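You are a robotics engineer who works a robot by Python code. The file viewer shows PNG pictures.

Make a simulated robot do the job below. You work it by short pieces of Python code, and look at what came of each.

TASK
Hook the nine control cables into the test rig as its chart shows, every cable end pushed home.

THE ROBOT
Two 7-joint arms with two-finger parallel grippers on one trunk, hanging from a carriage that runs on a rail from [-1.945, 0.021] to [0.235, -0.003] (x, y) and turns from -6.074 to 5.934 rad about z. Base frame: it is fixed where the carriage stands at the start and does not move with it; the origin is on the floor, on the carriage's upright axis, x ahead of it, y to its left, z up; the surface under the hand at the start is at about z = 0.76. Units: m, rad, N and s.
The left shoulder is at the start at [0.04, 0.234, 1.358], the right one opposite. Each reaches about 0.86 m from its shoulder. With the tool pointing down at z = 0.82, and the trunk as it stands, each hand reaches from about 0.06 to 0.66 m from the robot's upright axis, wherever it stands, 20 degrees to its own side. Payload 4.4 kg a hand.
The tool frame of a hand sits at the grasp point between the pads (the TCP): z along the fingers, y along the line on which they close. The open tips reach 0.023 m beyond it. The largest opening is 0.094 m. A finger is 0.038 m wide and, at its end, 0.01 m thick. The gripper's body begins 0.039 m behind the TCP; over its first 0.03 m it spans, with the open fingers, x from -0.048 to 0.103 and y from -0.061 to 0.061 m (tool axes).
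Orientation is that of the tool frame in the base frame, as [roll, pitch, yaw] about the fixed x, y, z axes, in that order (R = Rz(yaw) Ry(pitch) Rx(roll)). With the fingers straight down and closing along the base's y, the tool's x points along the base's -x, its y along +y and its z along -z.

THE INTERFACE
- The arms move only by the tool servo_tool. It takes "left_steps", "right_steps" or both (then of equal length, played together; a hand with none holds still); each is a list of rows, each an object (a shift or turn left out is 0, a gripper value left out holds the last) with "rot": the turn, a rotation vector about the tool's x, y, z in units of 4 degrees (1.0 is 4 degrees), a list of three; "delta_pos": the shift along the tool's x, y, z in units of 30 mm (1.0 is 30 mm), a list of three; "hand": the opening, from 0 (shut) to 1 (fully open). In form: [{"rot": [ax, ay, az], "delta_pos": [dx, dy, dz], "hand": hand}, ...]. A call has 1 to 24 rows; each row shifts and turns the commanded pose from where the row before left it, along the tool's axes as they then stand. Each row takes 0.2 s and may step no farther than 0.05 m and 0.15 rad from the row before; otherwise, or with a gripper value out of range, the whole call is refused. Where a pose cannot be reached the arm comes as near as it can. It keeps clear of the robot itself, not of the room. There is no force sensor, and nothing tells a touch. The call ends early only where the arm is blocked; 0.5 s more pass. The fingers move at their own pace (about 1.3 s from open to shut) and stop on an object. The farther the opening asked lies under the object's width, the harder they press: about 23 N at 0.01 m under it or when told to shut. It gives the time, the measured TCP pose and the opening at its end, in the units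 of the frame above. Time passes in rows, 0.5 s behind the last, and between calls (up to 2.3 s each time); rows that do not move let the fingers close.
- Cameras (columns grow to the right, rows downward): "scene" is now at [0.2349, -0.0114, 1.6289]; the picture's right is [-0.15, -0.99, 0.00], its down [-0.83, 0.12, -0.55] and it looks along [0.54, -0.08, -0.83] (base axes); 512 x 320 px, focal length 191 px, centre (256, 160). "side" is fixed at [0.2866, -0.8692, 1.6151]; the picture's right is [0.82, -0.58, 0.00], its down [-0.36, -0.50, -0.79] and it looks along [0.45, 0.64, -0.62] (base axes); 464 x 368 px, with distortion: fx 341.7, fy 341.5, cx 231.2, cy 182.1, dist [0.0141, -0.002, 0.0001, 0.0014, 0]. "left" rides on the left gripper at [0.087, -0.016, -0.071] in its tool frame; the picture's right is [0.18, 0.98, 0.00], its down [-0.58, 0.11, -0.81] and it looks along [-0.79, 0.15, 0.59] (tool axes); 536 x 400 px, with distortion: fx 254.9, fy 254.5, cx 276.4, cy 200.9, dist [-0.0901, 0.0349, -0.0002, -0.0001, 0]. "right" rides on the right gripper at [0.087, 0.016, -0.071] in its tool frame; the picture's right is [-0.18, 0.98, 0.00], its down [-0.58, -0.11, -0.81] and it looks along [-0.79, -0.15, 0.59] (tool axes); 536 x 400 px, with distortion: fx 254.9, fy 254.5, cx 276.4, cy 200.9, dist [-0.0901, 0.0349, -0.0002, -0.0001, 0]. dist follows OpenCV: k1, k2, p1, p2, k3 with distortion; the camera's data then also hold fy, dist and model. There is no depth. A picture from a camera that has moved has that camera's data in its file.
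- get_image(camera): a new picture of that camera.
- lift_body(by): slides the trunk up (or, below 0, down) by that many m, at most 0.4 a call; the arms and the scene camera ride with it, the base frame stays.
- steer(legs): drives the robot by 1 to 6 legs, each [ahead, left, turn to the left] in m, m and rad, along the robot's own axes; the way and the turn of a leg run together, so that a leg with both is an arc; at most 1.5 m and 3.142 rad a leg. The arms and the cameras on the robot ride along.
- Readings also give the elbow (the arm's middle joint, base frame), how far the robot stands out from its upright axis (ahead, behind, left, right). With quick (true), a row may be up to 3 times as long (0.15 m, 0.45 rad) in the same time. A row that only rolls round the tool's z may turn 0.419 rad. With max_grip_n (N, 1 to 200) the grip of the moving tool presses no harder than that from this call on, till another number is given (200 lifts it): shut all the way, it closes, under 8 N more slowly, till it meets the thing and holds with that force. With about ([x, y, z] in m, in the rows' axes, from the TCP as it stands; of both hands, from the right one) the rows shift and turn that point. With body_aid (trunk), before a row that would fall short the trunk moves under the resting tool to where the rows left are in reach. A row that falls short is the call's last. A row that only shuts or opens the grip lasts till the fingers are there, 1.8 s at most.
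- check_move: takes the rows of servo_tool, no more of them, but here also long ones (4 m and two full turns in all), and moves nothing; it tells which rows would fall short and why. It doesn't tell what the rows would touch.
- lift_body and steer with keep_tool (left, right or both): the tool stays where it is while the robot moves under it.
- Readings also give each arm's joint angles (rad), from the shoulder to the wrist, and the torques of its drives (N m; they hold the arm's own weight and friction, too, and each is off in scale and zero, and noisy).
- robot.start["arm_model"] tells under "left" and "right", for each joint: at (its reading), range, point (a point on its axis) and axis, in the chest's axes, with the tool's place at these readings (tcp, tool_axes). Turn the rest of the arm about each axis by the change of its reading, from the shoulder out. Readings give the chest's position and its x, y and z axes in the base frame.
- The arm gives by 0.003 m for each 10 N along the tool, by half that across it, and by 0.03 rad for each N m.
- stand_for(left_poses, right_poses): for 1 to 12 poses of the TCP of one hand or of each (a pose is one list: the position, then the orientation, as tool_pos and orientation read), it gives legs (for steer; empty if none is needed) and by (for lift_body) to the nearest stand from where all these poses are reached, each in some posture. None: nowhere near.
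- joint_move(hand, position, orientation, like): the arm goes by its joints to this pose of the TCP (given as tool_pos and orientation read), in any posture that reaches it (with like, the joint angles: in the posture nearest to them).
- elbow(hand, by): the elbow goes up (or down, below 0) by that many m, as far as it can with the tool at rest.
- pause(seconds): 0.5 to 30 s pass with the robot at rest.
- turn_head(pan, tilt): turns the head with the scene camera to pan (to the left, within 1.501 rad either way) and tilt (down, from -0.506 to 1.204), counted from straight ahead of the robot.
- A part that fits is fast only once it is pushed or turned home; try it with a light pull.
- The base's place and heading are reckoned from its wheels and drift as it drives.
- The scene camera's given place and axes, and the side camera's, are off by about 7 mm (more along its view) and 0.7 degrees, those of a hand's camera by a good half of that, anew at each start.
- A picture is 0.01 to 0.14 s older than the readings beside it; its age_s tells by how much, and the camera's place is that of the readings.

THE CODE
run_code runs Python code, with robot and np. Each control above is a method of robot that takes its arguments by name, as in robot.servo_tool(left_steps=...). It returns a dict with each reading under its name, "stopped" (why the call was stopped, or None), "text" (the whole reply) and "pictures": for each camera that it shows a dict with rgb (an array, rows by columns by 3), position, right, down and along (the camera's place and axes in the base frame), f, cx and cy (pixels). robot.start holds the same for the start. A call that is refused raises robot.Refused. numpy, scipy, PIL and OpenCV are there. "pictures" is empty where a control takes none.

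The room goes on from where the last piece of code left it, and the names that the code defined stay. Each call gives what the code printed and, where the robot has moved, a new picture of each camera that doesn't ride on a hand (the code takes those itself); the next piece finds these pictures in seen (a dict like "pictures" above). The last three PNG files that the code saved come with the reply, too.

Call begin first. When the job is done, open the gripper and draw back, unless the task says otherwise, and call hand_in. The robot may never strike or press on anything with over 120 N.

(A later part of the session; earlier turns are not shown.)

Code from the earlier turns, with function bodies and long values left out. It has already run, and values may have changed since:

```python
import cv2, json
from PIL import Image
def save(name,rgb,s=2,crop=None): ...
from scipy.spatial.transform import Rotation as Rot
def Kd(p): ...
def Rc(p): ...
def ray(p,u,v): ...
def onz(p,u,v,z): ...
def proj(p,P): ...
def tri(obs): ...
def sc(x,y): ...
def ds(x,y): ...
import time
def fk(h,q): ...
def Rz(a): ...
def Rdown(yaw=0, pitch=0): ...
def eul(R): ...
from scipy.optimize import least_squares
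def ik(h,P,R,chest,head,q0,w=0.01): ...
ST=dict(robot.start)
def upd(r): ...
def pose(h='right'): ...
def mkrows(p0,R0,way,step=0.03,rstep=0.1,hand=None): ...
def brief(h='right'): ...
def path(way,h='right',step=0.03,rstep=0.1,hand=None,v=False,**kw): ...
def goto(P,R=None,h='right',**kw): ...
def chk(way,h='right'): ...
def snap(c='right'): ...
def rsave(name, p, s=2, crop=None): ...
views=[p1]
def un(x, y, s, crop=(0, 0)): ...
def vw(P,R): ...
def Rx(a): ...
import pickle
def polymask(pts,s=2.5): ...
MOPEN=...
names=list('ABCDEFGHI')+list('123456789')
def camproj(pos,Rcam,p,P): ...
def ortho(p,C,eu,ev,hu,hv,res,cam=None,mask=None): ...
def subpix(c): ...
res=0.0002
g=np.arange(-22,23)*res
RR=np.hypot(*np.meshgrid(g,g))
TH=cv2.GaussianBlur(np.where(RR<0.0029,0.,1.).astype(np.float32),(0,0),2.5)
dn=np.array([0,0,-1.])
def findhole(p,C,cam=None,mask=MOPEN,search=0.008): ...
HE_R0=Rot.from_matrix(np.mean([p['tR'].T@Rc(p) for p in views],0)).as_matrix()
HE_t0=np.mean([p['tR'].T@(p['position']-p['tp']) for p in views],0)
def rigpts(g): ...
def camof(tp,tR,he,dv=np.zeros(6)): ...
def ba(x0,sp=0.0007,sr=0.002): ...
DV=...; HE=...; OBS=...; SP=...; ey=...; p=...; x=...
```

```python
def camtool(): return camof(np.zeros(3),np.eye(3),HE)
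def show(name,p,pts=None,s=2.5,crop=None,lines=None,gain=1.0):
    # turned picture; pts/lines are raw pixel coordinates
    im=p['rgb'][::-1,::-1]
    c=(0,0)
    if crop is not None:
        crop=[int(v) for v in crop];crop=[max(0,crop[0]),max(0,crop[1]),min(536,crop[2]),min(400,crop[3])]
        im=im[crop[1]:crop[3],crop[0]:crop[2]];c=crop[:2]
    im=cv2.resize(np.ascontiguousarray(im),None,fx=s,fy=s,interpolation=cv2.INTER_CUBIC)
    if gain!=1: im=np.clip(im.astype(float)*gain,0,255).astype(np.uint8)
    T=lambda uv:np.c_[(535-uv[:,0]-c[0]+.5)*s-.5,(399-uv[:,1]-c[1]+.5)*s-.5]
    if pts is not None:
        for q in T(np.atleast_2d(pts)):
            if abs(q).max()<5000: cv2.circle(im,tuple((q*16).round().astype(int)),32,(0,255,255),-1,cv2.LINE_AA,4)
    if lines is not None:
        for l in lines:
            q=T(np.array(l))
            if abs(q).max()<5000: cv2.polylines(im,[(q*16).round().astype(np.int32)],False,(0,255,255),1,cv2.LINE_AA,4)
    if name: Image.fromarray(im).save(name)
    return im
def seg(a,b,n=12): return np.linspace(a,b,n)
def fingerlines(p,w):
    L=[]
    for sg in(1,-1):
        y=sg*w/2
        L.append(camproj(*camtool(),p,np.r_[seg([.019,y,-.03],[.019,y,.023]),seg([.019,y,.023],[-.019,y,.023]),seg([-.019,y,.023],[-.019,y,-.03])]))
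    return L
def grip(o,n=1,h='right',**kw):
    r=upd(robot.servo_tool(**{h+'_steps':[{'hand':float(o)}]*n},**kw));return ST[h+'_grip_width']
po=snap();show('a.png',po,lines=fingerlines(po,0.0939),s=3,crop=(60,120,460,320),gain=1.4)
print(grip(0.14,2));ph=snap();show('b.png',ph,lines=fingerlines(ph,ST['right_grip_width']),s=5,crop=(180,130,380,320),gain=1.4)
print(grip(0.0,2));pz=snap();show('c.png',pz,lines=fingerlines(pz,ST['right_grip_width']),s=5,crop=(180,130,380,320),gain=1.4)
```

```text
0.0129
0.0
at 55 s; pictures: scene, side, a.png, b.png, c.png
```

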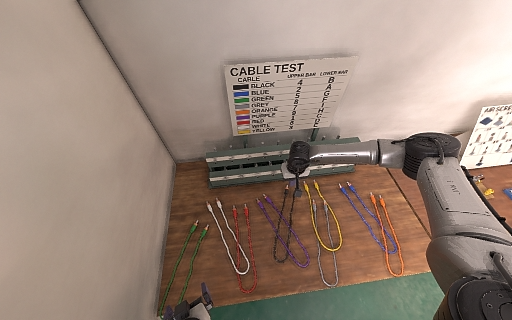

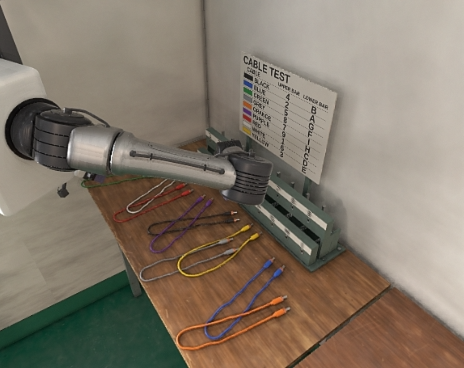

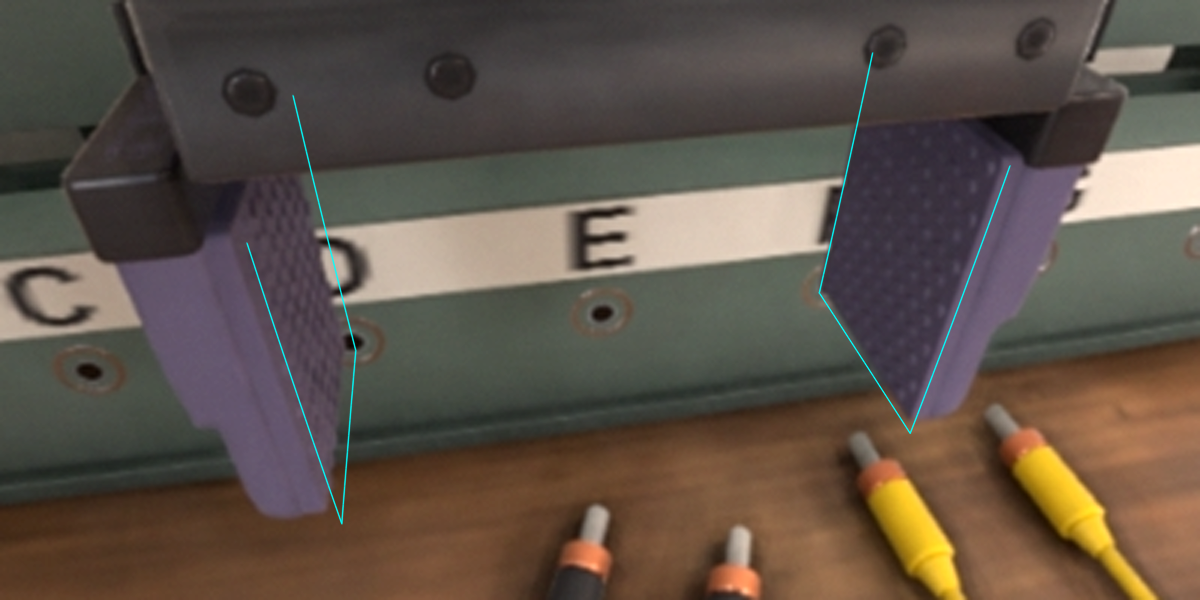

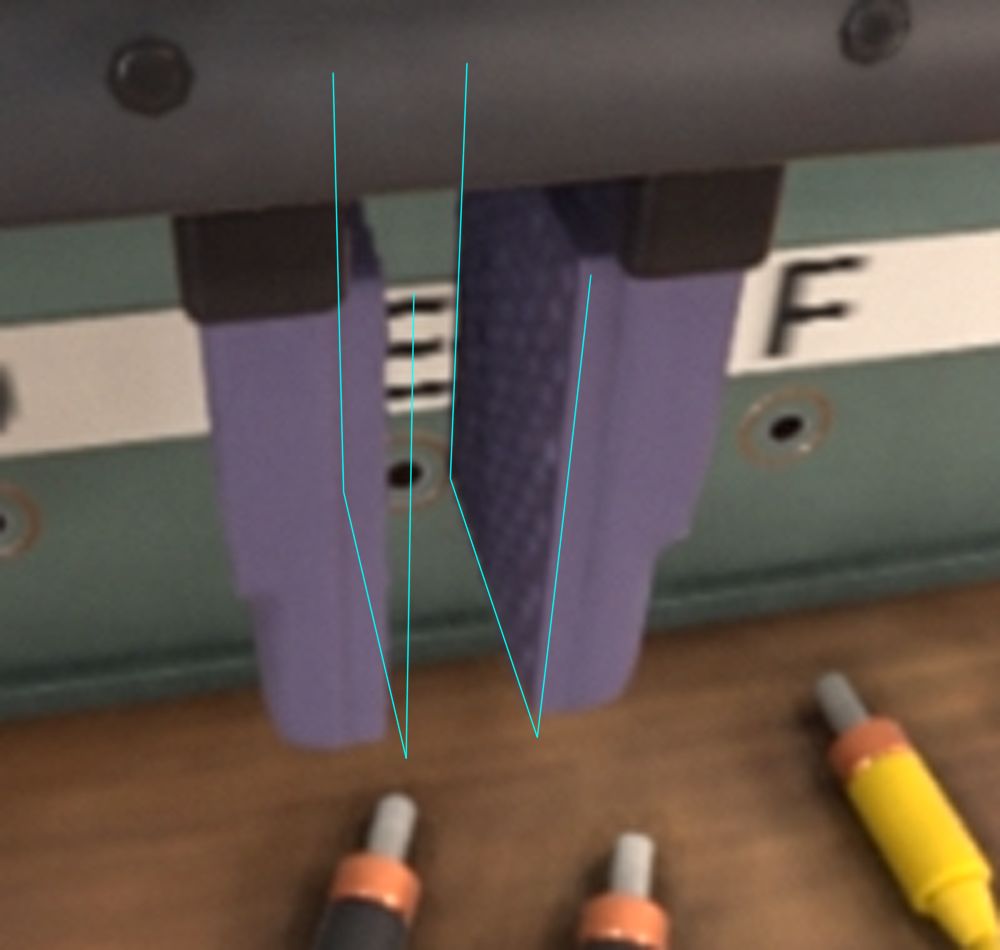

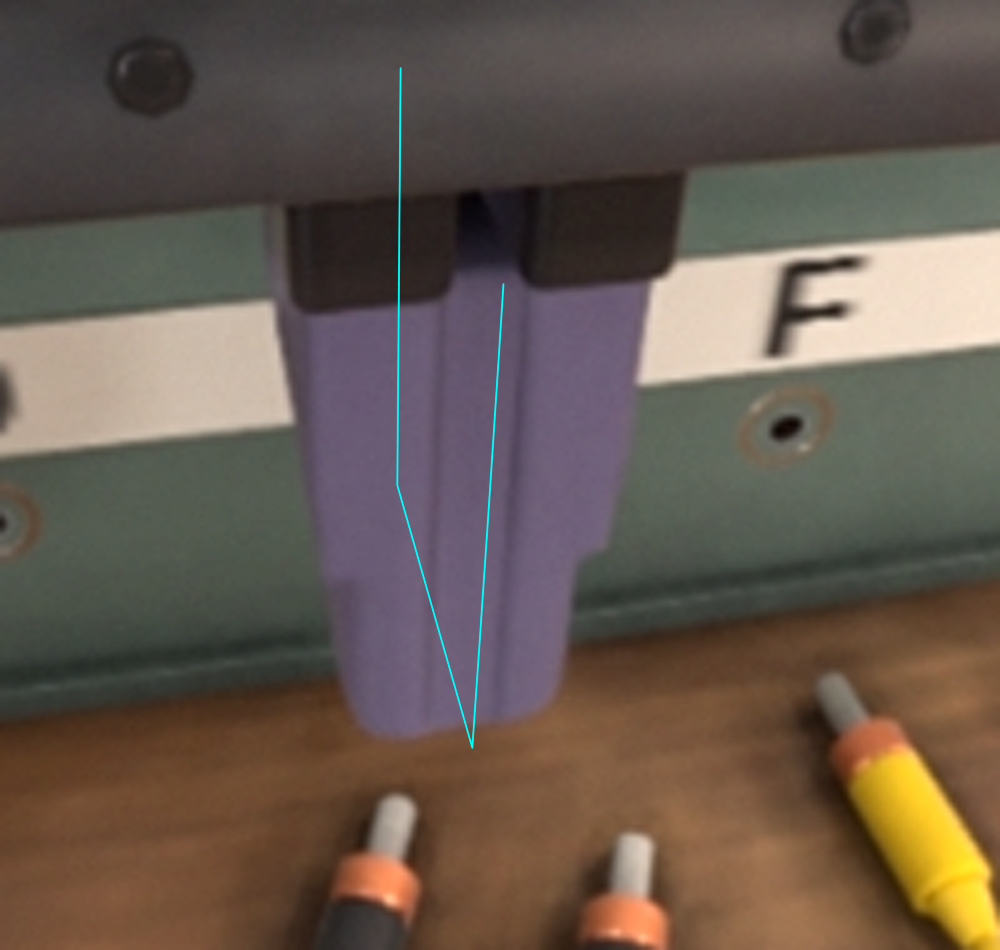

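```python
grip(1.0,2)
for k,p in enumerate(views): p['cam']=camof(p['tp'],p['tR'],HE,DV[k])
ex_=np.array([1.,0,0]);ey_=np.array([0,1.,0]);ez_=np.array([0,0,1.])
def hp(im):
    g=im.astype(np.float32).mean(2);return cv2.GaussianBlur(g,(0,0),1.2)-cv2.GaussianBlur(g,(0,0),8)
def tabz(xy,ks,h=0.014):
    zs=np.arange(0.752,0.768,0.0004);sc_=[]
    for z in zs:
        ims=[]
        for k in ks:
            im,ok=ortho(views[k],np.array([*xy,z]),-ey_,-ex_,h*1.5,h,0.0005,views[k]['cam'],MOPEN)
            if ok.min()==1:
                a=hp(im);ims.append(a/np.linalg.norm(a))
        n=len(ims)
        sc_.append((np.linalg.norm(np.sum(ims,0))**2-n)/(n*(n-1)) if n>1 else 0)
    return zs[np.argmax(sc_)].round(4),round(max(sc_),2),n
for xy in [(0.835,-0.07),(0.835,0.0),(0.835,0.08),(0.835,-0.32),(0.835,-0.19),(0.835,-0.46),(0.79,-0.085),(0.79,-0.32)]:
    print(xy,tabz(xy,range(1,24)))
p=views[3]
im,_=ortho(p,np.array([0.795,-0.2,0.7655]),-ey_,-ex_,0.1,0.06,0.0002,p['cam'])
Image.fromarray(im).save('a.png')
p=views[2]
im,_=ortho(p,np.array([0.795,-0.2,0.7655]),-ey_,-ex_,0.1,0.06,0.0002,p['cam'])
Image.fromarray(im).save('b.png')
```

```text
(0.835, -0.07) (np.float64(0.762), np.float32(0.88), 12)
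(0.835, 0.0) (np.float64(0.7612), np.float32(0.89), 9)
(0.835, 0.08) (np.float64(0.7616), np.float32(0.85), 4)
(0.835, -0.32) (np.float64(0.7616), np.float32(0.97), 11)
(0.835, -0.19) (np.float64(0.764), np.float32(0.78), 13)
(0.835, -0.46) (np.float64(0.7612), np.float32(0.89), 9)
(0.79, -0.085) (np.float64(0.7624), np.float32(0.79), 10)
(0.79, -0.32) (np.float64(0.7624), np.float32(0.96), 7)
at 57 s; pictures: scene, side, a.png, b.png
```

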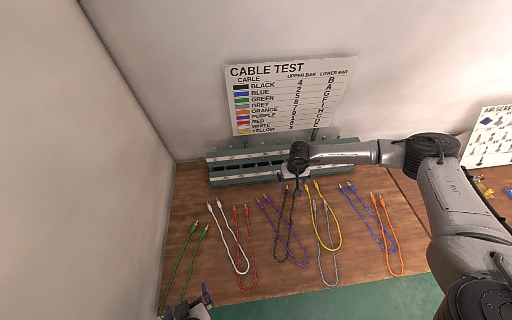

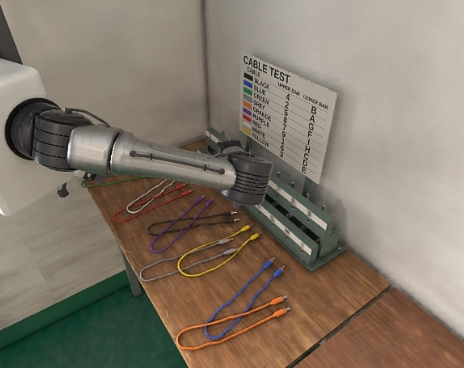

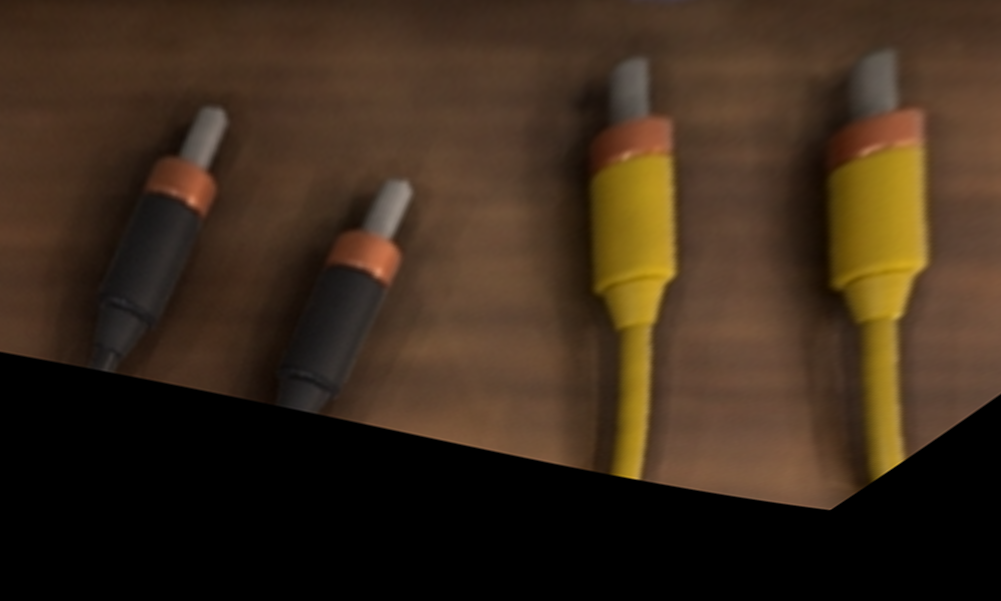

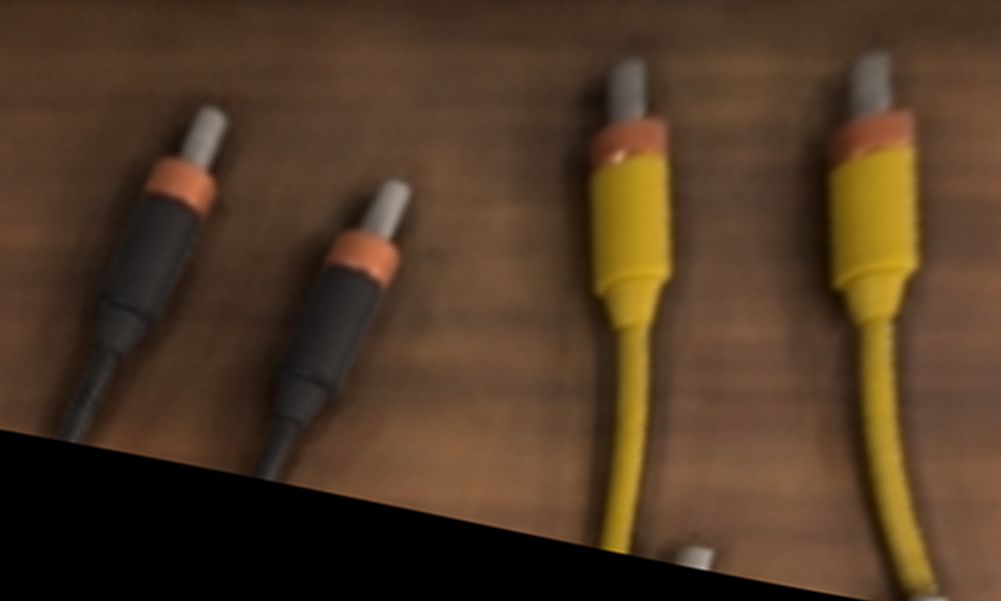

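```python
ZT=0.7616
def wcam(p): return p['cam'] if 'cam' in p else camof(p['tp'],p['tR'],HE)
def topmap(ps,name='map.png',z=ZT+0.005,xr=(0.40,0.90),yr=(0.38,-0.62),res=0.0007,mask=MOPEN,grid=True):
    C=np.array([np.mean(xr),np.mean(yr),z]);hu=abs(yr[0]-yr[1])/2;hv=abs(xr[0]-xr[1])/2
    best=None
    for p in ps:
        cam=wcam(p);im,ok=ortho(p,C,-ey_,-ex_,hu,hv,res,cam,mask)
        H,W=ok.shape
        Y=C[1]-(np.arange(W)-(W-1)/2)*res;X=C[0]-(np.arange(H)-(H-1)/2)*res
        d=np.hypot(X[:,None]-cam[0][0]-0.08,Y[None,:]-cam[0][1])+10*(1-ok)
        if best is None: best=d;out=im*ok[...,None]
        else:
            m=(d<best)&(ok>0);out[m]=im[m];best=np.minimum(best,d)
    out=np.clip(out*1.25,0,255).astype(np.uint8)
    if grid:
        for y in np.arange(-0.6,0.41,0.1):
            u=int((C[1]-y)/res+(W-1)/2);cv2.putText(out,f"{y:.1f}",(u+2,H-5),0,0.45,(255,255,255),1)
            for x in np.arange(0.4,0.91,0.1):
                v=int((C[0]-x)/res+(H-1)/2);cv2.drawMarker(out,(u,v),(0,255,255),cv2.MARKER_CROSS,7)
                cv2.putText(out,f"{x:.1f}",(2,v+4),0,0.45,(255,255,255),1)
    Image.fromarray(out).save(name);return out
def survey(ys=(-0.45,-0.3,-0.15,0.0,0.15),x=0.62,z=1.02,pt=0.3):
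    ps=[]
    for y in ys:
        r=goto((x,y,z),Rdown(0,pt),step=0.04)
        if r['stopped']: break
        ps.append(snap())
    return ps
print(chk([((0.62,-0.45,1.02),Rdown(0,0.3)),((0.62,0.15,1.02),Rdown(0,0.3))])['text'])
ps=survey();print(brief())
topmap(ps);
```

```text
every row is in reach
t=64.9 right p=[0.6213 0.1516 1.0237] e=[-3.137 -0.298  3.133] w=0.0939 q=[ 1.3   0.4  -1.47  1.83 -1.52  1.55 -1.3 ] el=[ 0.724 -0.167  1.165] out=[0.519, 0.143, 0.391, 0.414] cz=1.257 stop=None
at 65 s; pictures: scene, side, map.png
```

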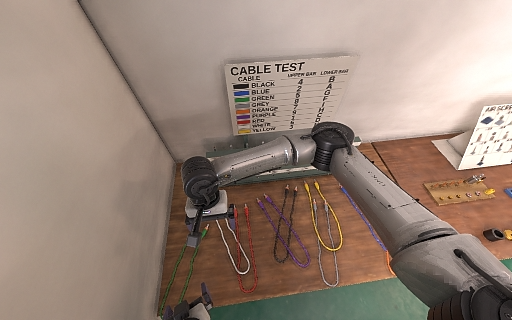

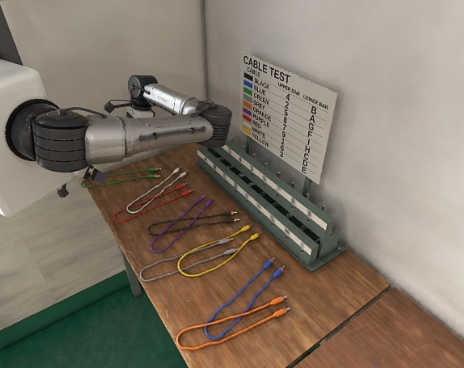

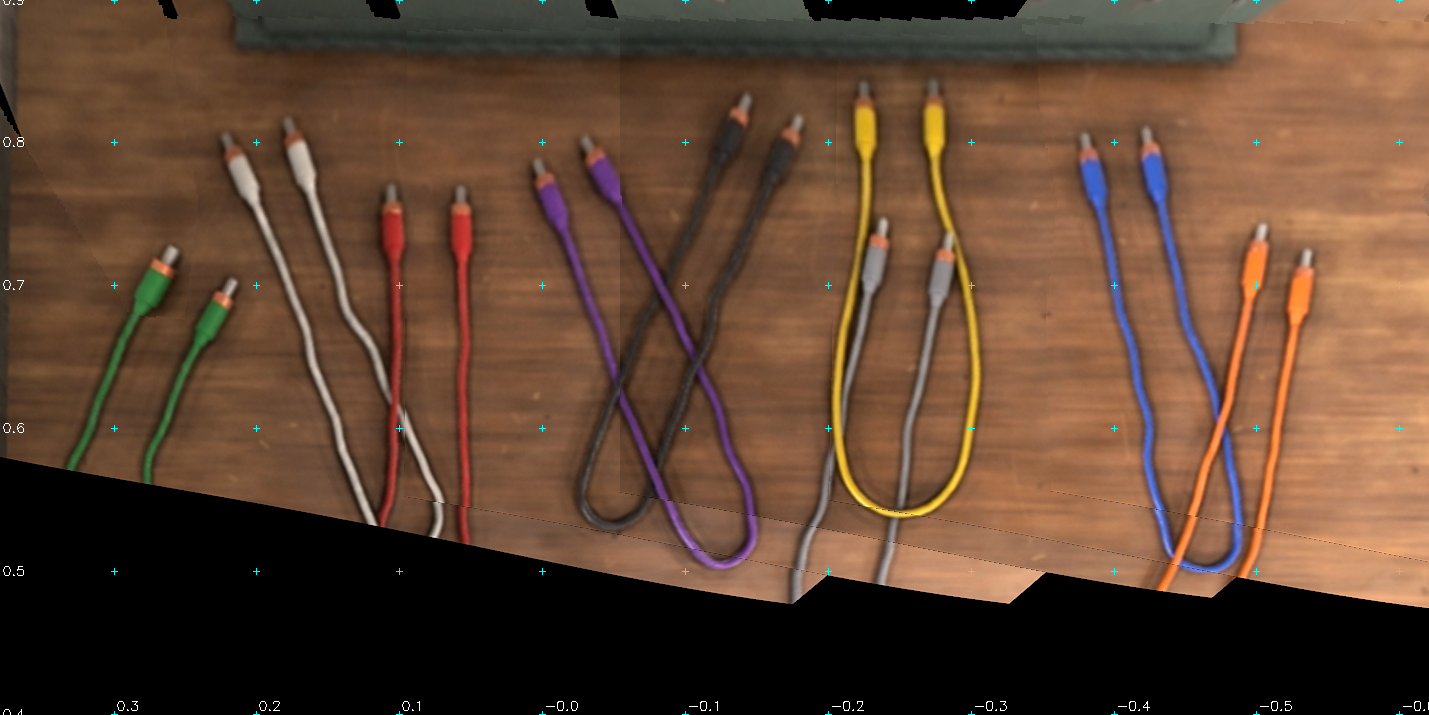

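```python
nx=np.cross(ey,dn);nx=nx*np.sign(nx[0]);nx/=np.linalg.norm(nx);print(nx,ey)
LR=0.0003;LH=(50,44)
def labC(n): return SP[n]+np.array([0,0,0.0235])
TEX={}
for n in names:
    ims=[];ws=[]
    for p in views[:24]:
        im,ok=ortho(p,labC(n),ey,dn,LH[0]*LR,LH[1]*LR,LR,p['cam'],MOPEN)
        if ok.min()==0: continue
        v=labC(n)-p['cam'][0];d=np.linalg.norm(v)
        if v@nx/d<0.4: continue
        g=im.astype(np.float32).mean(2);ims.append((g-g.mean())/g.std());ws.append((v@nx/d)**2/d**6)
    TEX[n]=np.average(ims,0,ws).astype(np.float32)
sheet=np.vstack([np.hstack([TEX[n] for n in names[9:]]),np.hstack([TEX[n] for n in names[:9]])])
Image.fromarray(np.clip(sheet*50+150,0,255).astype(np.uint8)).save('a.png')
def findlab(p,n,cam,mask,search=0.005):
    m=int(search/LR)
    v=labC(n)-cam[0];d=np.linalg.norm(v)
    if v@nx/d<0.35 or d>0.42: return None
    im,ok=ortho(p,labC(n),ey,dn,(LH[0]+m)*LR,(LH[1]+m)*LR,LR,cam,mask)
    if ok.mean()<0.6: return None
    c=cv2.matchTemplate(im.astype(np.float32).mean(2),TEX[n],cv2.TM_CCOEFF_NORMED)
    x,y,s=subpix(c)
    if s<0.88 or ok[int(y):int(y)+2*LH[1]+1,int(x):int(x)+2*LH[0]+1].mean()<0.999: return None
    return camproj(*cam,p,labC(n)+ey*(x-m)*LR+dn*(y-m)*LR)[0],s
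FILLED=set()
def locate(p,mask=MOPEN,v=False,sp=0.0015,sr=0.003):
    dv=np.zeros(6)
    for it,se in enumerate((0.006,0.0025)):
        cam=camof(p['tp'],p['tR'],HE,dv);P=[];U=[];W=[];N=[]
        for n in names:
            f=findlab(p,n,cam,mask,se)
            if f: P.append(labC(n));U.append(f[0]);W.append(0.15);N.append('L'+n)
            if n not in FILLED and np.linalg.norm(SP[n]-cam[0])<0.38:
                f=findhole(p,SP[n],cam,mask,se)
                if f and f[1]>0.93: P.append(SP[n]);U.append(f[0]);W.append(0.1);N.append(n)
        if len(P)==0:
            p['cam']=cam;p['dv']=dv;p['vp']=p['tp'];p['vR']=p['tR'];p['n']=0;p['sd']=np.ones(3)*sp
            if v: print('no features')
            return p
        P=np.array(P);U=np.array(U);W=np.array(W)[:,None]
        f=lambda x:np.r_[((camproj(*camof(p['tp'],p['tR'],HE,x),p,P)-U)/W).ravel(),x[:3]/sp,x[3:]/sr]
        s=least_squares(f,dv,x_scale=1e-3,loss='soft_l1',f_scale=1.5);dv=s.x
    p['dv']=dv;p['cam']=camof(p['tp'],p['tR'],HE,dv);p['vp']=p['tp']+dv[:3];p['vR']=Rot.from_rotvec(dv[3:]).as_matrix()@p['tR'];p['n']=len(P)
    p['sd']=np.sqrt(np.diag(np.linalg.inv(s.jac.T@s.jac)))[:3]
    if v: print('loc',' '.join(N),'rms',np.sqrt(np.mean((s.fun[:-6].reshape(-1,2)*W)**2)).round(2),'dv',(dv*1e3).round(1),'sd',(p['sd']*1e3).round(2))
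    return p
for k in (2,3,5,8,11,13,23):
    q=dict(views[k]);locate(q,v=True);print('   ',((q['dv']-DV[k])*1e3).round(2))
```

```text
[ 0.9999 -0.0122  0.    ] [-0.0122 -0.9999 -0.001 ]
loc B C D LE E F LH H LI 3 L9 9 rms 0.07 dv [ 0.2 -0.5 -0.1  1.9 -1.  -1. ] sd [0.08 0.08 0.1 ]
    [-0.04 -0.03 -0.    0.03 -0.31  0.01]
loc C LE E LG G H L8 8 rms 0.04 dv [-0.7  0.3  0.8 -1.4  0.4 -0.3] sd [0.05 0.07 0.07]
    [ 0.    0.03  0.   -0.12  0.11 -0.14]
loc LG G LI I rms 0.05 dv [-0.4 -0.2  0.  -1.2 -1.  -0.3] sd [0.21 0.22 0.2 ]
    [-0.15  0.08  0.05 -0.78 -1.07 -0.55]
loc D LE E LF F LG G LH H LI I L5 5 L7 7 rms 0.04 dv [ 0.7  1.2 -0.2  0.5 -0.6  0.1] sd [0.12 0.07 0.05]
    [-0.02  0.02 -0.01 -0.07 -0.19 -0.07]
loc LA A LB B LC C D 2 L4 4 5 rms 0.1 dv [-1.1  1.3 -0.1  1.1 -0.3  0.6] sd [0.19 0.09 0.18]
    [-0.12 -0.03  0.09  0.31 -0.17  0.43]
loc LA A B LD D 5 rms 0.09 dv [ 0.3  1.2  0.2  0.7 -0.1  0.3] sd [0.29 0.08 0.21]
    [-0.04  0.02  0.08  0.01  0.46  0.07]
loc C LE E LH H I 3 L9 9 rms 0.06 dv [ 1.  -0.2  0.8 -0.1  0.6  1.1] sd [0.06 0.1  0.1 ]
    [-0.02 -0.09  0.08  0.18  0.55  0.26]
at 65 s; pictures: a.png
```

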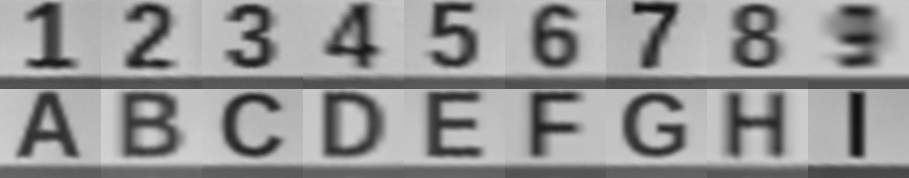

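```python
DIM=dict(Lp=0.014,rp=0.003,Lc=0.006,rc=0.0062,Lb=0.030,rb=0.006,Lr=0.041,rr0=0.0046,rr1=0.003,rk=0.0025)
def axis(yaw,pit): return np.array([np.cos(yaw)*np.cos(pit),np.sin(yaw)*np.cos(pit),np.sin(pit)])  # pit>0: tip up
_th=np.linspace(0,2*np.pi,28,endpoint=False)
def parts(D):
    return [[(0,D['rp']),(D['Lp']-0.001,D['rp']),(D['Lp'],D['rp']-0.0008)],[(-D['Lc'],D['rc']),(0,D['rc'])],[(-D['Lb'],D['rb']),(-D['Lc'],D['rb'])],[(-D['Lr'],D['rr1']),(-D['Lb'],D['rr0'])],[(-D['Lr']-0.012,D['rk']),(-D['Lr'],D['rk'])]]
def hulls(p,cam,C,a,D=None):
    D=D or DIM
    u=np.cross(a,[0.01,0.02,1]);u/=np.linalg.norm(u);w=np.cross(a,u);ring=np.outer(np.cos(_th),u)+np.outer(np.sin(_th),w)
    H=[]
    for pt in parts(D):
        uv=camproj(*cam,p,np.vstack([C+a*s+ring*r for s,r in pt]))
        H.append(uv[cv2.convexHull(uv.astype(np.float32),returnPoints=False)[:,0]])
    return H
def render(p,cam,C,a,win,D=None,ss=6):
    D=D or DIM
    x0,y0,x1,y1=win;H=hulls(p,cam,C,a,D)
    sc_=(cam[0]-C)@a
    mids=[D['Lp']/2,-D['Lc']/2,-(D['Lc']+D['Lb'])/2,-(D['Lb']+D['Lr'])/2,-D['Lr']-0.006]
    order=np.argsort([-abs(m-sc_) for m in mids])
    lab=np.zeros(((y1-y0)*ss,(x1-x0)*ss),np.uint8)
    for i in order:
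        cv2.fillConvexPoly(lab,np.round(((H[i]-[x0,y0]+.5)*ss-.5)*16).astype(np.int32),int(i+1),cv2.LINE_8,4)
    return [cv2.resize((lab==i+1).astype(np.float32),(x1-x0,y1-y0),interpolation=cv2.INTER_AREA) for i in range(5)]
class PV:
    def __init__(s,p,cam,C,a,mask=None,pad=6,sig=0.75):
        s.p=p;s.cam=cam;s.sig=sig
        uv=np.vstack(hulls(p,cam,C,a));lo=np.floor(uv.min(0)-pad-3).astype(int);hi=np.ceil(uv.max(0)+pad+3).astype(int)
        s.win=(max(lo[0],0),max(lo[1],0),min(hi[0],536),min(hi[1],400));x0,y0,x1,y1=s.win
        s.ok=x1-x0>12 and y1-y0>12
        if not s.ok: return
        s.im=p['rgb'][y0:y1,x0:x1].astype(np.float32)
        M=render(p,cam,C,a,s.win);A=(sum(M[:4])>0.3).astype(np.uint8)
        sel=cv2.dilate(A,cv2.getStructuringElement(cv2.MORPH_ELLIPSE,(2*pad+1,2*pad+1)))>0
        tot=A.sum()
        if mask is not None: sel&=mask[y0:y1,x0:x1]==0
        s.sel=sel;s.vis=(A*sel).sum()/max(tot,1);s.ok=sel.sum()>60
        s.X,s.Y=np.meshgrid(np.arange(x0,x1,dtype=np.float32),np.arange(y0,y1,dtype=np.float32))
    def res(s,C,a,D=None,full=False):
        D=D or DIM
        M=render(s.p,s.cam,C,a,s.win,D)
        e=camproj(*s.cam,s.p,np.array([C+a*0.01,C-a*0.035]));d=e[0]-e[1];L=np.linalg.norm(d);d/=L
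        pxm=255/np.linalg.norm(C-a*0.01-s.cam[0])
        t=(((s.X-e[1,0])*-d[1]+(s.Y-e[1,1])*d[0])/pxm).astype(np.float32);l=(((s.X-e[1,0])*d[0]+(s.Y-e[1,1])*d[1])/L-.5).astype(np.float32)
        B=[];A=sum(M);bg=1-A
        for m,r in zip(M,(D['rp'],D['rc'],D['rb'],D['rr0'],D['rk'])):
            B+=[m,m*t/r,m*(t/r)**2]
        sh=cv2.GaussianBlur(A,(0,0),0.004*pxm);tt=t/0.01
        B+=[bg,bg*tt,bg*l,bg*sh,bg*sh*tt,bg*sh*l,bg*l*l]
        B=np.stack([cv2.GaussianBlur(b.astype(np.float32),(0,0),s.sig)[s.sel] for b in B],1).astype(float)
        y=s.im[s.sel].astype(float)
        c=np.linalg.solve(B.T@B+1e-2*np.eye(B.shape[1]),B.T@y)
        if full:
            o=s.im*0;o[s.sel]=B@c;return o
        return (B@c-y).ravel()
def gn(f,x,h,iters=8,damp=1e-3):
    x=np.array(x,float);h=np.array(h,float);r=f(x);cs=4.0
    cost=lambda r:np.sum(np.sqrt(1+(r/cs)**2))
    for it in range(iters):
        J=np.stack([(f(x+h*e)-f(x-h*e))/2 for e in np.eye(len(x))],1)
        w=1/np.sqrt(1+(r/cs)**2);A=J.T@(J*w[:,None]);dx=-np.linalg.solve(A+damp*np.diag(np.diag(A))+1e-9*np.eye(len(x)),J.T@(w*r))
        best=None
        for k in (1,2,0.4):
            r2=f(x+k*dx*h)
            if cost(r2)<cost(r) and (best is None or cost(r2)<best[0]): best=(cost(r2),k,r2)
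        if best is None: break
        x=x+best[1]*dx*h;r=best[2]
        if np.abs(dx*best[1]).max()<0.1: break
    return x,r
t0=time.time()
inits=[np.array([0.828,-0.2255,0.7676,0,0]),np.array([0.829,-0.274,0.7676,0,0]),np.array([0.8015,0.1725,0.7676,0.28,0]),np.array([0.793,-0.382,0.7676,0.18,0])]
PVs=[]
for x0 in inits:
    l=[PV(p,p['cam'],x0[:3],axis(*x0[3:]),MOPEN) for p in views[:24] if np.linalg.norm(p['cam'][0]-x0[:3])<0.26]
    l=[v for v in l if v.ok and v.vis>0.97 and v.win[0]>0 and v.win[1]>0 and v.win[2]<536]
    l=sorted(l,key=lambda v:np.linalg.norm(v.cam[0]-x0[:3]))[:6]
    if not l: print('none');continue
    x,r=gn(lambda x:np.concatenate([v.res(x[:3],axis(*x[3:])) for v in l]),x0,[2e-4]*3+[0.01]*2)
    print(len(l),x,r.std(),time.time()-t0);PVs.append((l,x))
```

```text
2 [ 0.8262 -0.2248  0.7676 -0.0639 -0.1257] 7.237753405300869 1.0071048736572266
2 [ 0.8282 -0.2726  0.7679  0.0114 -0.0158] 9.466300736913372 1.5961582660675049
none
none
at 65 s; pictures: none, as the robot has not moved
```

```python
wv=[]
for P,yw in [((0.80,0.155,0.84),0),((0.76,0.16,0.812),0.1),((0.775,0.135,0.82),0.8),((0.775,0.175,0.82),-0.45)]:
    r=path([((P[0],P[1],0.88),Rdown(yw)),(P,None)] if not wv else [(P,Rdown(yw))]);wv.append(locate(snap(),v=True))
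x0=np.array([0.8035,0.1725,0.7676,0.28,0])
for it in range(2):
    l=[PV(p,p['cam'],x0[:3],axis(*x0[3:]),MOPEN) for p in wv];print([round(v.vis,2) for v in l])
    x0,r=gn(lambda x:np.concatenate([v.res(x[:3],axis(*x[3:])) for v in l]),x0,[3e-4]*3+[0.02]*2,iters=12);print(x0,r.std())
def plugtile(p,cam,C,a,s=8,hw=38,gain=1.3,draw=True):
    c=camproj(*cam,p,C-a*0.012)[0];cx,cy=int(np.clip(535-c[0],hw,536-hw)),int(np.clip(399-c[1],hw,400-hw))
    return show(None,p,s=s,crop=(cx-hw,cy-hw,cx+hw,cy+hw),lines=[np.r_[h,h[:1]] for h in hulls(p,cam,C,a)[:4]] if draw else None,gain=gain)
Image.fromarray(np.vstack([np.hstack([plugtile(p,p['cam'],x0[:3],axis(*x0[3:]),5,draw=d) for p in wv]) for d in (False,True)])).save('a.png')
```

```text
loc A LD D L4 4 5 rms 0.13 dv [-1.  -1.9 -0.3 -0.3  0.2  0.8] sd [0.36 0.1  0.26]
loc D 4 rms 0.0 dv [-0.6 -0.5  0.  -0.2  0.2 -0.7] sd [0.68 0.46 0.68]
loc B rms 0.0 dv [ 0.3  0.9  0.3 -0.1 -0.1  0.4] sd [1.35 0.37 0.77]
no features
[np.float64(1.0), np.float64(1.0), np.float64(1.0), np.float64(1.0)]
[ 0.8029  0.173   0.7677  0.2959 -0.0142] 14.707213907607398
[np.float64(1.0), np.float64(1.0), np.float64(1.0), np.float64(1.0)]
[ 0.8028  0.1745  0.7671  0.3035 -0.0261] 13.552153666643695
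at 73 s; pictures: scene, side, a.png
```

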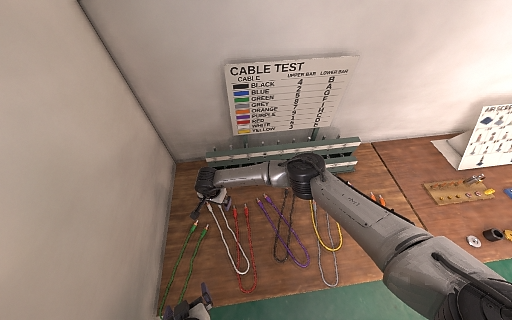

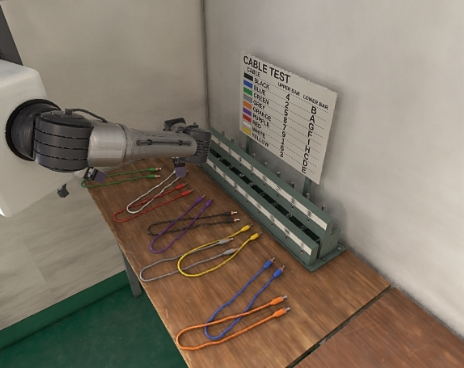

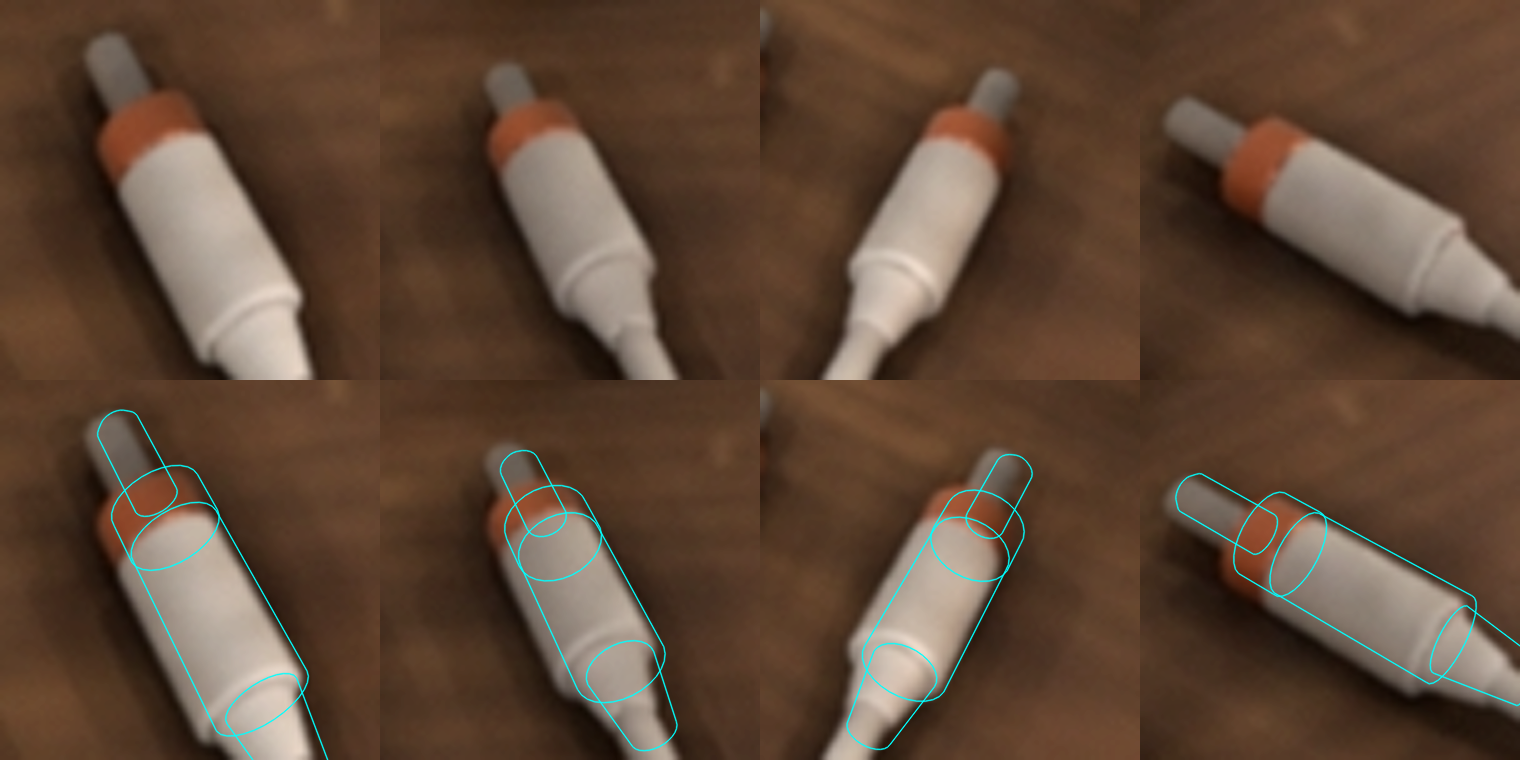

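```python
def gn(f,x,h,iters=8,damp=1e-3,cs=15.):
    x=np.array(x,float);h=np.array(h,float);r=f(x)
    cost=lambda r:np.sum(np.sqrt(1+(r/cs)**2))
    for it in range(iters):
        J=np.stack([(f(x+h*e)-f(x-h*e))/2 for e in np.eye(len(x))],1)
        w=1/np.sqrt(1+(r/cs)**2);A=J.T@(J*w[:,None]);dx=-np.linalg.solve(A+damp*np.diag(np.diag(A))+1e-9*np.eye(len(x)),J.T@(w*r))
        best=(cost(r),0,r)
        for k in (1,2,4,8,16):
            r2=f(x+k*dx*h)
            if cost(r2)<best[0]: best=(cost(r2),k,r2)
            else: break
        if best[1]==0:
            r2=f(x+0.35*dx*h)
            if cost(r2)<best[0]: best=(cost(r2),0.35,r2)
            else: break
        x=x+best[1]*dx*h;r=best[2]
        if np.abs(dx*best[1]).max()<0.1: break
    return x,r
t0=time.time()
xs=[]
for p in wv:
    x=x0[[0,1,3]].copy()
    for it in range(2):
        v=PV(p,p['cam'],np.array([x[0],x[1],0.768]),axis(x[2],0),MOPEN)
        x,r=gn(lambda x:v.res(np.array([x[0],x[1],0.768]),axis(x[2],0)),x,[3e-4,3e-4,0.02],iters=12)
    print(x,r.std());xs.append(x)
keys=['Lp','rp','Lc','rc','Lb','rb','Lr','rr0','rr1']
l=[PV(p,p['cam'],np.array([x[0],x[1],0.768]),axis(x[2],0),MOPEN) for p,x in zip(wv,xs)]
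def fd(z):
    D=dict(DIM,**dict(zip(keys,z[:9])))
    return np.concatenate([v.res(np.array([z[11+2*i],z[12+2*i],0.768]),axis(z[9],z[10]),D) for i,v in enumerate(l)])
z,r=gn(fd,np.r_[[DIM[k] for k in keys],0.3,0,np.array(xs)[:,:2].ravel()],[2e-4]*9+[0.01]*2+[2e-4]*8,iters=10)
print(dict(zip(keys,(z[:9]*1e3).round(2))),z[9:],r.std(),time.time()-t0)
DIM.update(dict(zip(keys,z[:9])))
Image.fromarray(np.hstack([plugtile(p,p['cam'],np.array([z[11+2*i],z[12+2*i],0.768]),axis(z[9],z[10]),5) for i,p in enumerate(wv)])).save('a.png')
```

```text
[0.8018 0.1758 0.3144] 11.61174327722661
[0.8035 0.1763 0.3092] 8.2279543777793
[0.8018 0.1761 0.3221] 10.145518966086824
[0.8022 0.1763 0.3029] 8.050494507032688
{'Lp': np.float64(14.2), 'rp': np.float64(3.06), 'Lc': np.float64(6.99), 'rc': np.float64(6.61), 'Lb': np.float64(28.64), 'rb': np.float64(6.61), 'Lr': np.float64(37.36), 'rr0': np.float64(5.43), 'rr1': np.float64(3.11)} [0.3172 0.0064 0.8014 0.176  0.8028 0.1765 0.8014 0.1759 0.8018 0.1767] 4.463265961134055 5.117786884307861
at 73 s; pictures: a.png
```

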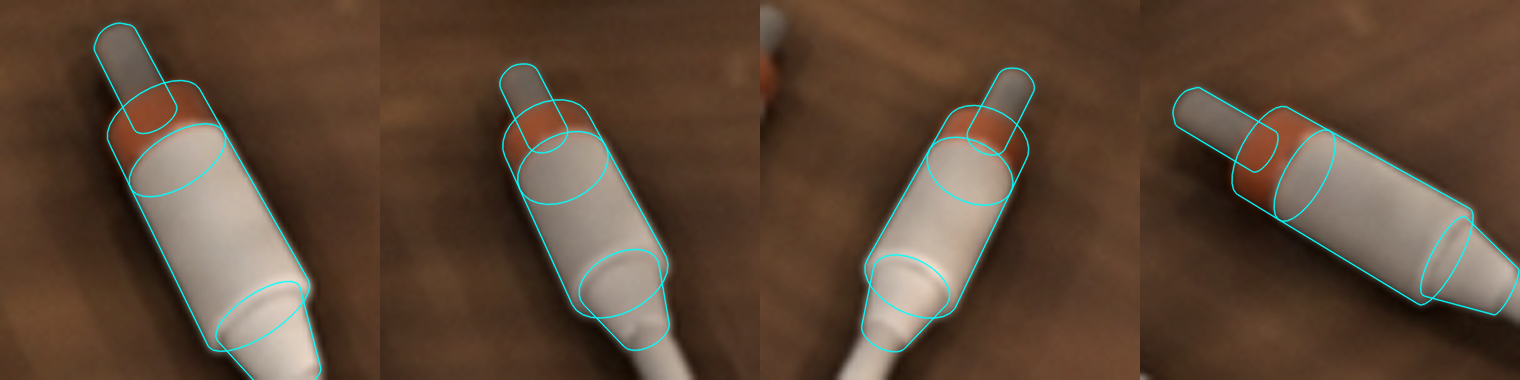

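```python
DIM.update(Lp=0.014,rp=0.003,Lc=0.007,rc=0.0066,Lb=0.0285,rb=0.0065,Lr=0.0372,rr0=0.0053,rr1=0.0031)
RYAW=-0.0122
def nudge(d,rv=(0,0,0),n=1,h='right',hand=None,**kw):
    # base-frame shift d and base-frame rotation vector rv, in n rows
    _,R=pose(h);d=np.array(d,float);rv=np.array(rv,float);rows=[]
    for k in range(n):
        row={'delta_pos':(R.T@d/n/0.03).tolist(),'rot':(R.T@rv/n/np.radians(4)).tolist()}
        if hand is not None: row['hand']=float(hand)
        rows.append(row);R=Rot.from_rotvec(rv/n).as_matrix()@R
    r=upd(robot.servo_tool(**{h+'_steps':rows},**kw))
    if r['stopped']: print('STOPPED',r['text'])
    return r
path([((0.775,0.15,0.86),Rdown(0)),((0.80,-0.08,0.86),Rdown(RYAW)),((0.825,-0.08,0.8245),None)],v=True)
p=locate(snap(),v=True);b=p['vp'].copy();bt=p['tp'].copy();cum=np.zeros(3)
for d in [(0,0,0),(0,.5,0),(0,.5,0),(0,.5,0),(0,-.5,0),(0,-.5,0),(0,-.5,0),(0,0,.5),(0,0,.5),(0,0,-.5),(0,0,-.5),(0,0,-.5),(2,0,0),(2,0,0),(4,0,0),(4,0,0),(-12,0,0),(12,0,0),(-12,0,0)]:
    nudge(np.array(d)*1e-3);cum+=d;p=locate(snap())
    print(cum,'vis',((p['vp']-b)*1e3).round(2),'read',((p['tp']-bt)*1e3).round(2),'rot',(Rot.from_matrix(p['vR']@Rdown(RYAW).T).as_rotvec()*1e3).round(1),p['n'],np.array(ST['right_joint torques']))
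```

```text
t=76.6 right p=[ 0.8233 -0.0793  0.8248] e=[3.141 0.005 3.131] w=0.0939 q=[ 1.11  0.84 -1.66  1.53 -1.89  1.13 -1.94] el=[ 0.685 -0.34   1.138] out=[0.568, 0.143, 0.391, 0.565] cz=1.257 stop=None
loc B D G 7 rms 0.04 dv [-1.  -1.2  0.4  0.2 -1.1  1.1] sd [0.05 0.08 0.08]
[0. 0. 0.] vis [ 0.24 -0.08  0.03] read [-0.2  0.3  0. ] rot [ 0.5 -5.8  2. ] 4 [20.57  5.35  8.05  1.2  -0.12  0.02  0.1 ]
[0.  0.5 0. ] vis [ 0.39  0.79 -0.12] read [ 0.2  0.3 -0.3] rot [ 0.  -5.9  1.9] 4 [21.25  4.65  8.12  1.14  0.03 -0.01 -0.01]
[0. 1. 0.] vis [ 1.25  1.11 -0.3 ] read [0.4 0.1 0.3] rot [ 0.2 -7.5  2.1] 4 [20.64  4.33  7.84  1.1  -0.15  0.14  0.04]
[0.  1.5 0. ] vis [1.37 1.8  0.04] read [0.3 2.2 2.4] rot [-0.3 -7.4  1.9] 5 [20.79  4.35  8.09  1.16 -0.07  0.14  0.08]
[0. 1. 0.] vis [1.02 2.92 0.89] read [-0.5  2.   2.3] rot [ 0.5 -7.3  2.3] 5 [20.27  5.06  7.73  1.05 -0.19  0.06  0.15]
[0.  0.5 0. ] vis [0.2  0.68 0.77] read [-0.7 -0.4  1.1] rot [ 0.1 -7.5  1.7] 4 [20.37  5.01  7.68  1.32 -0.05  0.01  0.02]
[0. 0. 0.] vis [0.14 0.79 0.67] read [-0.7 -0.1  1.1] rot [ 0.3 -7.8  2. ] 4 [20.48  4.31  7.94  1.21 -0.03  0.09  0.07]
[0.  0.  0.5] vis [0.09 0.7  0.66] read [-0.8 -0.1  1.1] rot [ 0.1 -7.8  2. ] 4 [20.69  4.1   8.04  1.49 -0.06  0.02  0.03]
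[0. 0. 1.] vis [0.12 1.32 0.69] read [0.  0.8 1.7] rot [ 0.1 -6.1  2.2] 4 [21.46  5.01  7.88  1.38 -0.12  0.11  0.07]
[0.  0.  0.5] vis [0.23 1.96 0.66] read [0.2 0.7 1.7] rot [ 0.2 -6.9  2.2] 4 [21.02  5.13  8.09  1.14 -0.04  0.06  0.04]
[0. 0. 0.] vis [0.96 1.72 0.18] read [ 1.1 -0.1  1. ] rot [ 0.2 -7.7  1.9] 4 [20.08  4.47  7.76  0.73 -0.01  0.01  0.07]
[ 0.   0.  -0.5] vis [ 1.21  1.63 -0.84] read [ 0.5  0.5 -1.3] rot [ 0.7 -8.   2.3] 4 [20.09  5.46  8.08  1.03 -0.08 -0.04  0.02]
[ 2.   0.  -0.5] vis [ 2.87  0.83 -0.48] read [ 3.1 -0.4 -0.1] rot [-0.5 -6.4  1.6] 5 [21.01  4.37  7.65  1.02  0.    0.18 -0.01]
[ 4.   0.  -0.5] vis [ 5.01  1.07 -0.63] read [4.8 0.6 0.4] rot [-0.1 -7.6  2.3] 5 [21.11  4.62  7.92  1.11 -0.04  0.02  0.08]
[ 8.   0.  -0.5] vis [8.43 0.73 0.63] read [ 8.9 -1.3  0.9] rot [ 0.2 -6.1  2.2] 5 [21.49  4.36  8.07  0.47  0.04  0.03  0.  ]
[12.   0.  -0.5] vis [12.22  1.16  0.54] read [12.4 -0.1  0.9] rot [-0.1 -6.   1. ] 5 [21.16  4.84  7.98  0.82  0.    0.15 -0.02]
[ 0.   0.  -0.5] vis [0.52 0.56 0.36] read [-0.2 -1.2  1.6] rot [ 0.3 -6.8  2.4] 4 [20.42  4.98  7.74  0.91 -0.17  0.09  0.08]
[12.   0.  -0.5] vis [12.43 -0.05 -0.4 ] read [11.7 -1.7  1.2] rot [ 0.1 -5.1  1.4] 5 [21.24  5.09  7.44  1.06 -0.17 -0.05  0.1 ]
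[ 0.   0.  -0.5] vis [ 0.5   0.26 -0.06] read [ 0.2 -0.7 -0.1] rot [ 0.3 -6.3  2.3] 4 [20.82  4.98  7.89  0.47 -0.03  0.05  0.05]
at 86 s; pictures: scene, side
```

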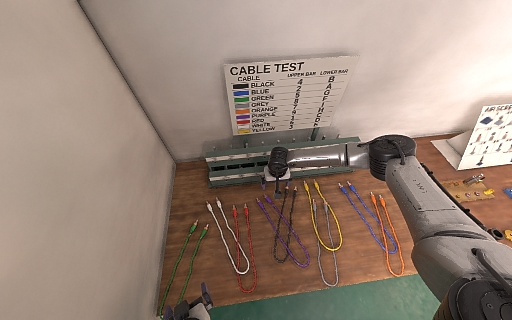

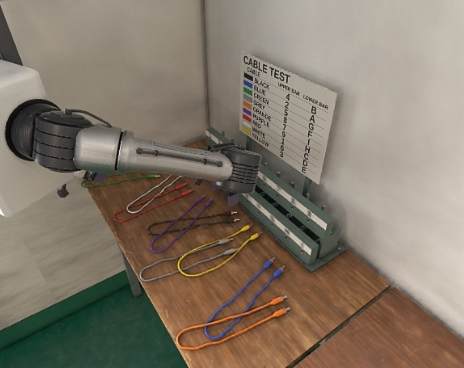

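```python
ZP=ZT+0.0065
CMD={}
def cmd(h='right'):
    return CMD.get(h) or pose(h)
def _blend(h,P,R,k=0.3):
    p,r=pose(h)
    if np.linalg.norm(p-P)>0.008 or ST['stopped']: k=1
    CMD[h]=(P+k*(p-P),Rot.from_rotvec(k*Rot.from_matrix(r@R.T).as_rotvec()).as_matrix()@R)
def path(way,h='right',step=0.03,rstep=0.1,hand=None,v=False,**kw):
    p0,R0=cmd(h);rows=mkrows(p0,R0,way,step,rstep,hand)
    for i in range(0,len(rows),24):
        r=upd(robot.servo_tool(**{h+'_steps':rows[i:i+24]},**kw))
        if r['stopped']:
            CMD.pop(h,None);print('STOPPED',r['text']);raise Exception('stopped')
    Rl=R0
    for _,R in way: Rl=Rl if R is None else R
    _blend(h,np.array(way[-1][0],float),Rl)
    if np.linalg.norm(pose(h)[0]-way[-1][0])>0.008: print('SHORT',r['text']);raise Exception('short')
    if v: print(brief(h))
    return r
def nudge(d,rv=(0,0,0),n=1,h='right',hand=None,**kw):
    p0,R0=cmd(h);R=R0;d=np.array(d,float);rv=np.array(rv,float);rows=[]
    for k in range(n):
        row={'delta_pos':(R.T@d/n/0.03).tolist(),'rot':(R.T@rv/n/np.radians(4)).tolist()}
        if hand is not None: row['hand']=float(hand)
        rows.append(row);R=Rot.from_rotvec(rv/n).as_matrix()@R
    r=upd(robot.servo_tool(**{h+'_steps':rows},**kw))
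    CMD[h]=(p0+d,R)
    if r['stopped']: CMD.pop(h,None);print('STOPPED',r['text'])
    return r
def gmask(w):
    m=polymask([(165,-5),(1168,-5),(1085,230),(1095,250),(1092,350),(1060,395),(305,460),(245,330),(245,290),(232,220)])
    for sg in(1,-1):
        for (xa,xb,ya,yb,za,zb) in [(-.0195,.020,-.0003,.0125,0.0,.0235),(-.0195,.020,-.0003,.0170,-.04,.006),(-.02,.023,0.002,.019,-.045,-.02)]:
            P=np.array([[x,sg*(w/2+y)+0.001,z] for x in(xa,xb) for y in(ya,yb) for z in(za,zb)])
            uv=camproj(*camtool(),views[0],P);cv2.fillConvexPoly(m,cv2.convexHull(uv.round().astype(np.int32)),1)
    return cv2.dilate(m,np.ones((3,3),np.uint8))
def look(v=False):
    p=snap();p['w']=ST['right_grip_width'];p['mask']=gmask(p['w']);return locate(p,p['mask'],v=v)
def fitplug(p,x,y,yaw,z=None,pit=0,coarse=0.006):
    z=ZP if z is None else z
    X=np.array([x,y,yaw],float);cam=p['cam']
    if coarse:
        v=PV(p,cam,np.array([x,y,z]),axis(yaw,pit),p['mask'],pad=int(8+coarse*1800),sig=1.5)
        a=axis(yaw,0);n=np.array([-a[1],a[0],0]);best=None
        for i in np.arange(-coarse,coarse+1e-6,0.003):
            for j in np.arange(-coarse,coarse+1e-6,0.003):
                for dy in(-0.15,0,0.15):
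                    a2=axis(yaw+dy,pit);C=np.array([x,y,z])+a*i+n*j+(a2-a)*0.015;c=np.mean(v.res(C,a2)**2)
                    if best is None or c<best[0]: best=(c,C,yaw+dy)
        X=np.array([best[1][0],best[1][1],best[2]])
    for it in range(2):
        v=PV(p,cam,np.array([X[0],X[1],z]),axis(X[2],pit),p['mask'])
        X,r=gn(lambda X:v.res(np.array([X[0],X[1],z]),axis(X[2],pit)),X,[3e-4,3e-4,0.02],iters=8)
    return X,r.std()
XC=-0.023   # collar front, tool x
ZG=ZT+0.023+0.0012
def gpose(X,z=ZG):
    a=axis(X[2],0);return np.array([X[0]+a[0]*XC,X[1]+a[1]*XC,z]),Rdown(X[2])
def hover(X,op=0.34,zs=0.87,z=0.815):
    P,R=gpose(X,z);p0,_=cmd()
    path([((p0[0],p0[1],max(p0[2],zs)),None),((P[0],P[1],zs),R)],hand=op)
    path([(P,R)],hand=op,step=0.02)
    p=look();X,s=fitplug(p,*X);print('hover',X,round(s,1),p['n'],(p['dv'][:3]*1e3).round(1))
    return X,p
def ptile(p,X,s=5,hw=70,z=None,pit=0,draw=True): return plugtile(p,p['cam'],np.array([X[0],X[1],ZP if z is None else z]),axis(X[2],pit),s,hw,draw=draw)
X,p=hover(np.array([0.8018,0.1762,0.317]))
P,R=gpose(X,ZG+0.004);path([(P-p['dv'][:3]*0.5,R)],step=0.01,v=True)
p2=look(True);X2,s=fitplug(p2,*X,coarse=0);print(X2,s)
Image.fromarray(np.hstack([ptile(p,X),ptile(p2,X2)])).save('a.png')
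q=dict(p2);q['rgb']=(p2['rgb']*(1-0.4*p2['mask'][...,None])).astype(np.uint8);show('b.png',q,s=2,gain=1.4);
```

```text
hover [0.8014 0.1764 0.3169] 5.7 2 [-0.9 -0.   0.8]
t=90.6 right p=[0.7805 0.1681 0.7908] e=[-3.141 -0.003 -2.823] w=0.0326 q=[ 1.11  0.21 -1.69  1.04 -1.88  1.17 -2.13] el=[ 0.68  -0.111  1.088] out=[0.628, 0.143, 0.391, 0.357] cz=1.2581 stop=None
no features
[0.8013 0.1764 0.3209] 7.312075395217096
at 91 s; pictures: scene, side, a.png, b.png
```

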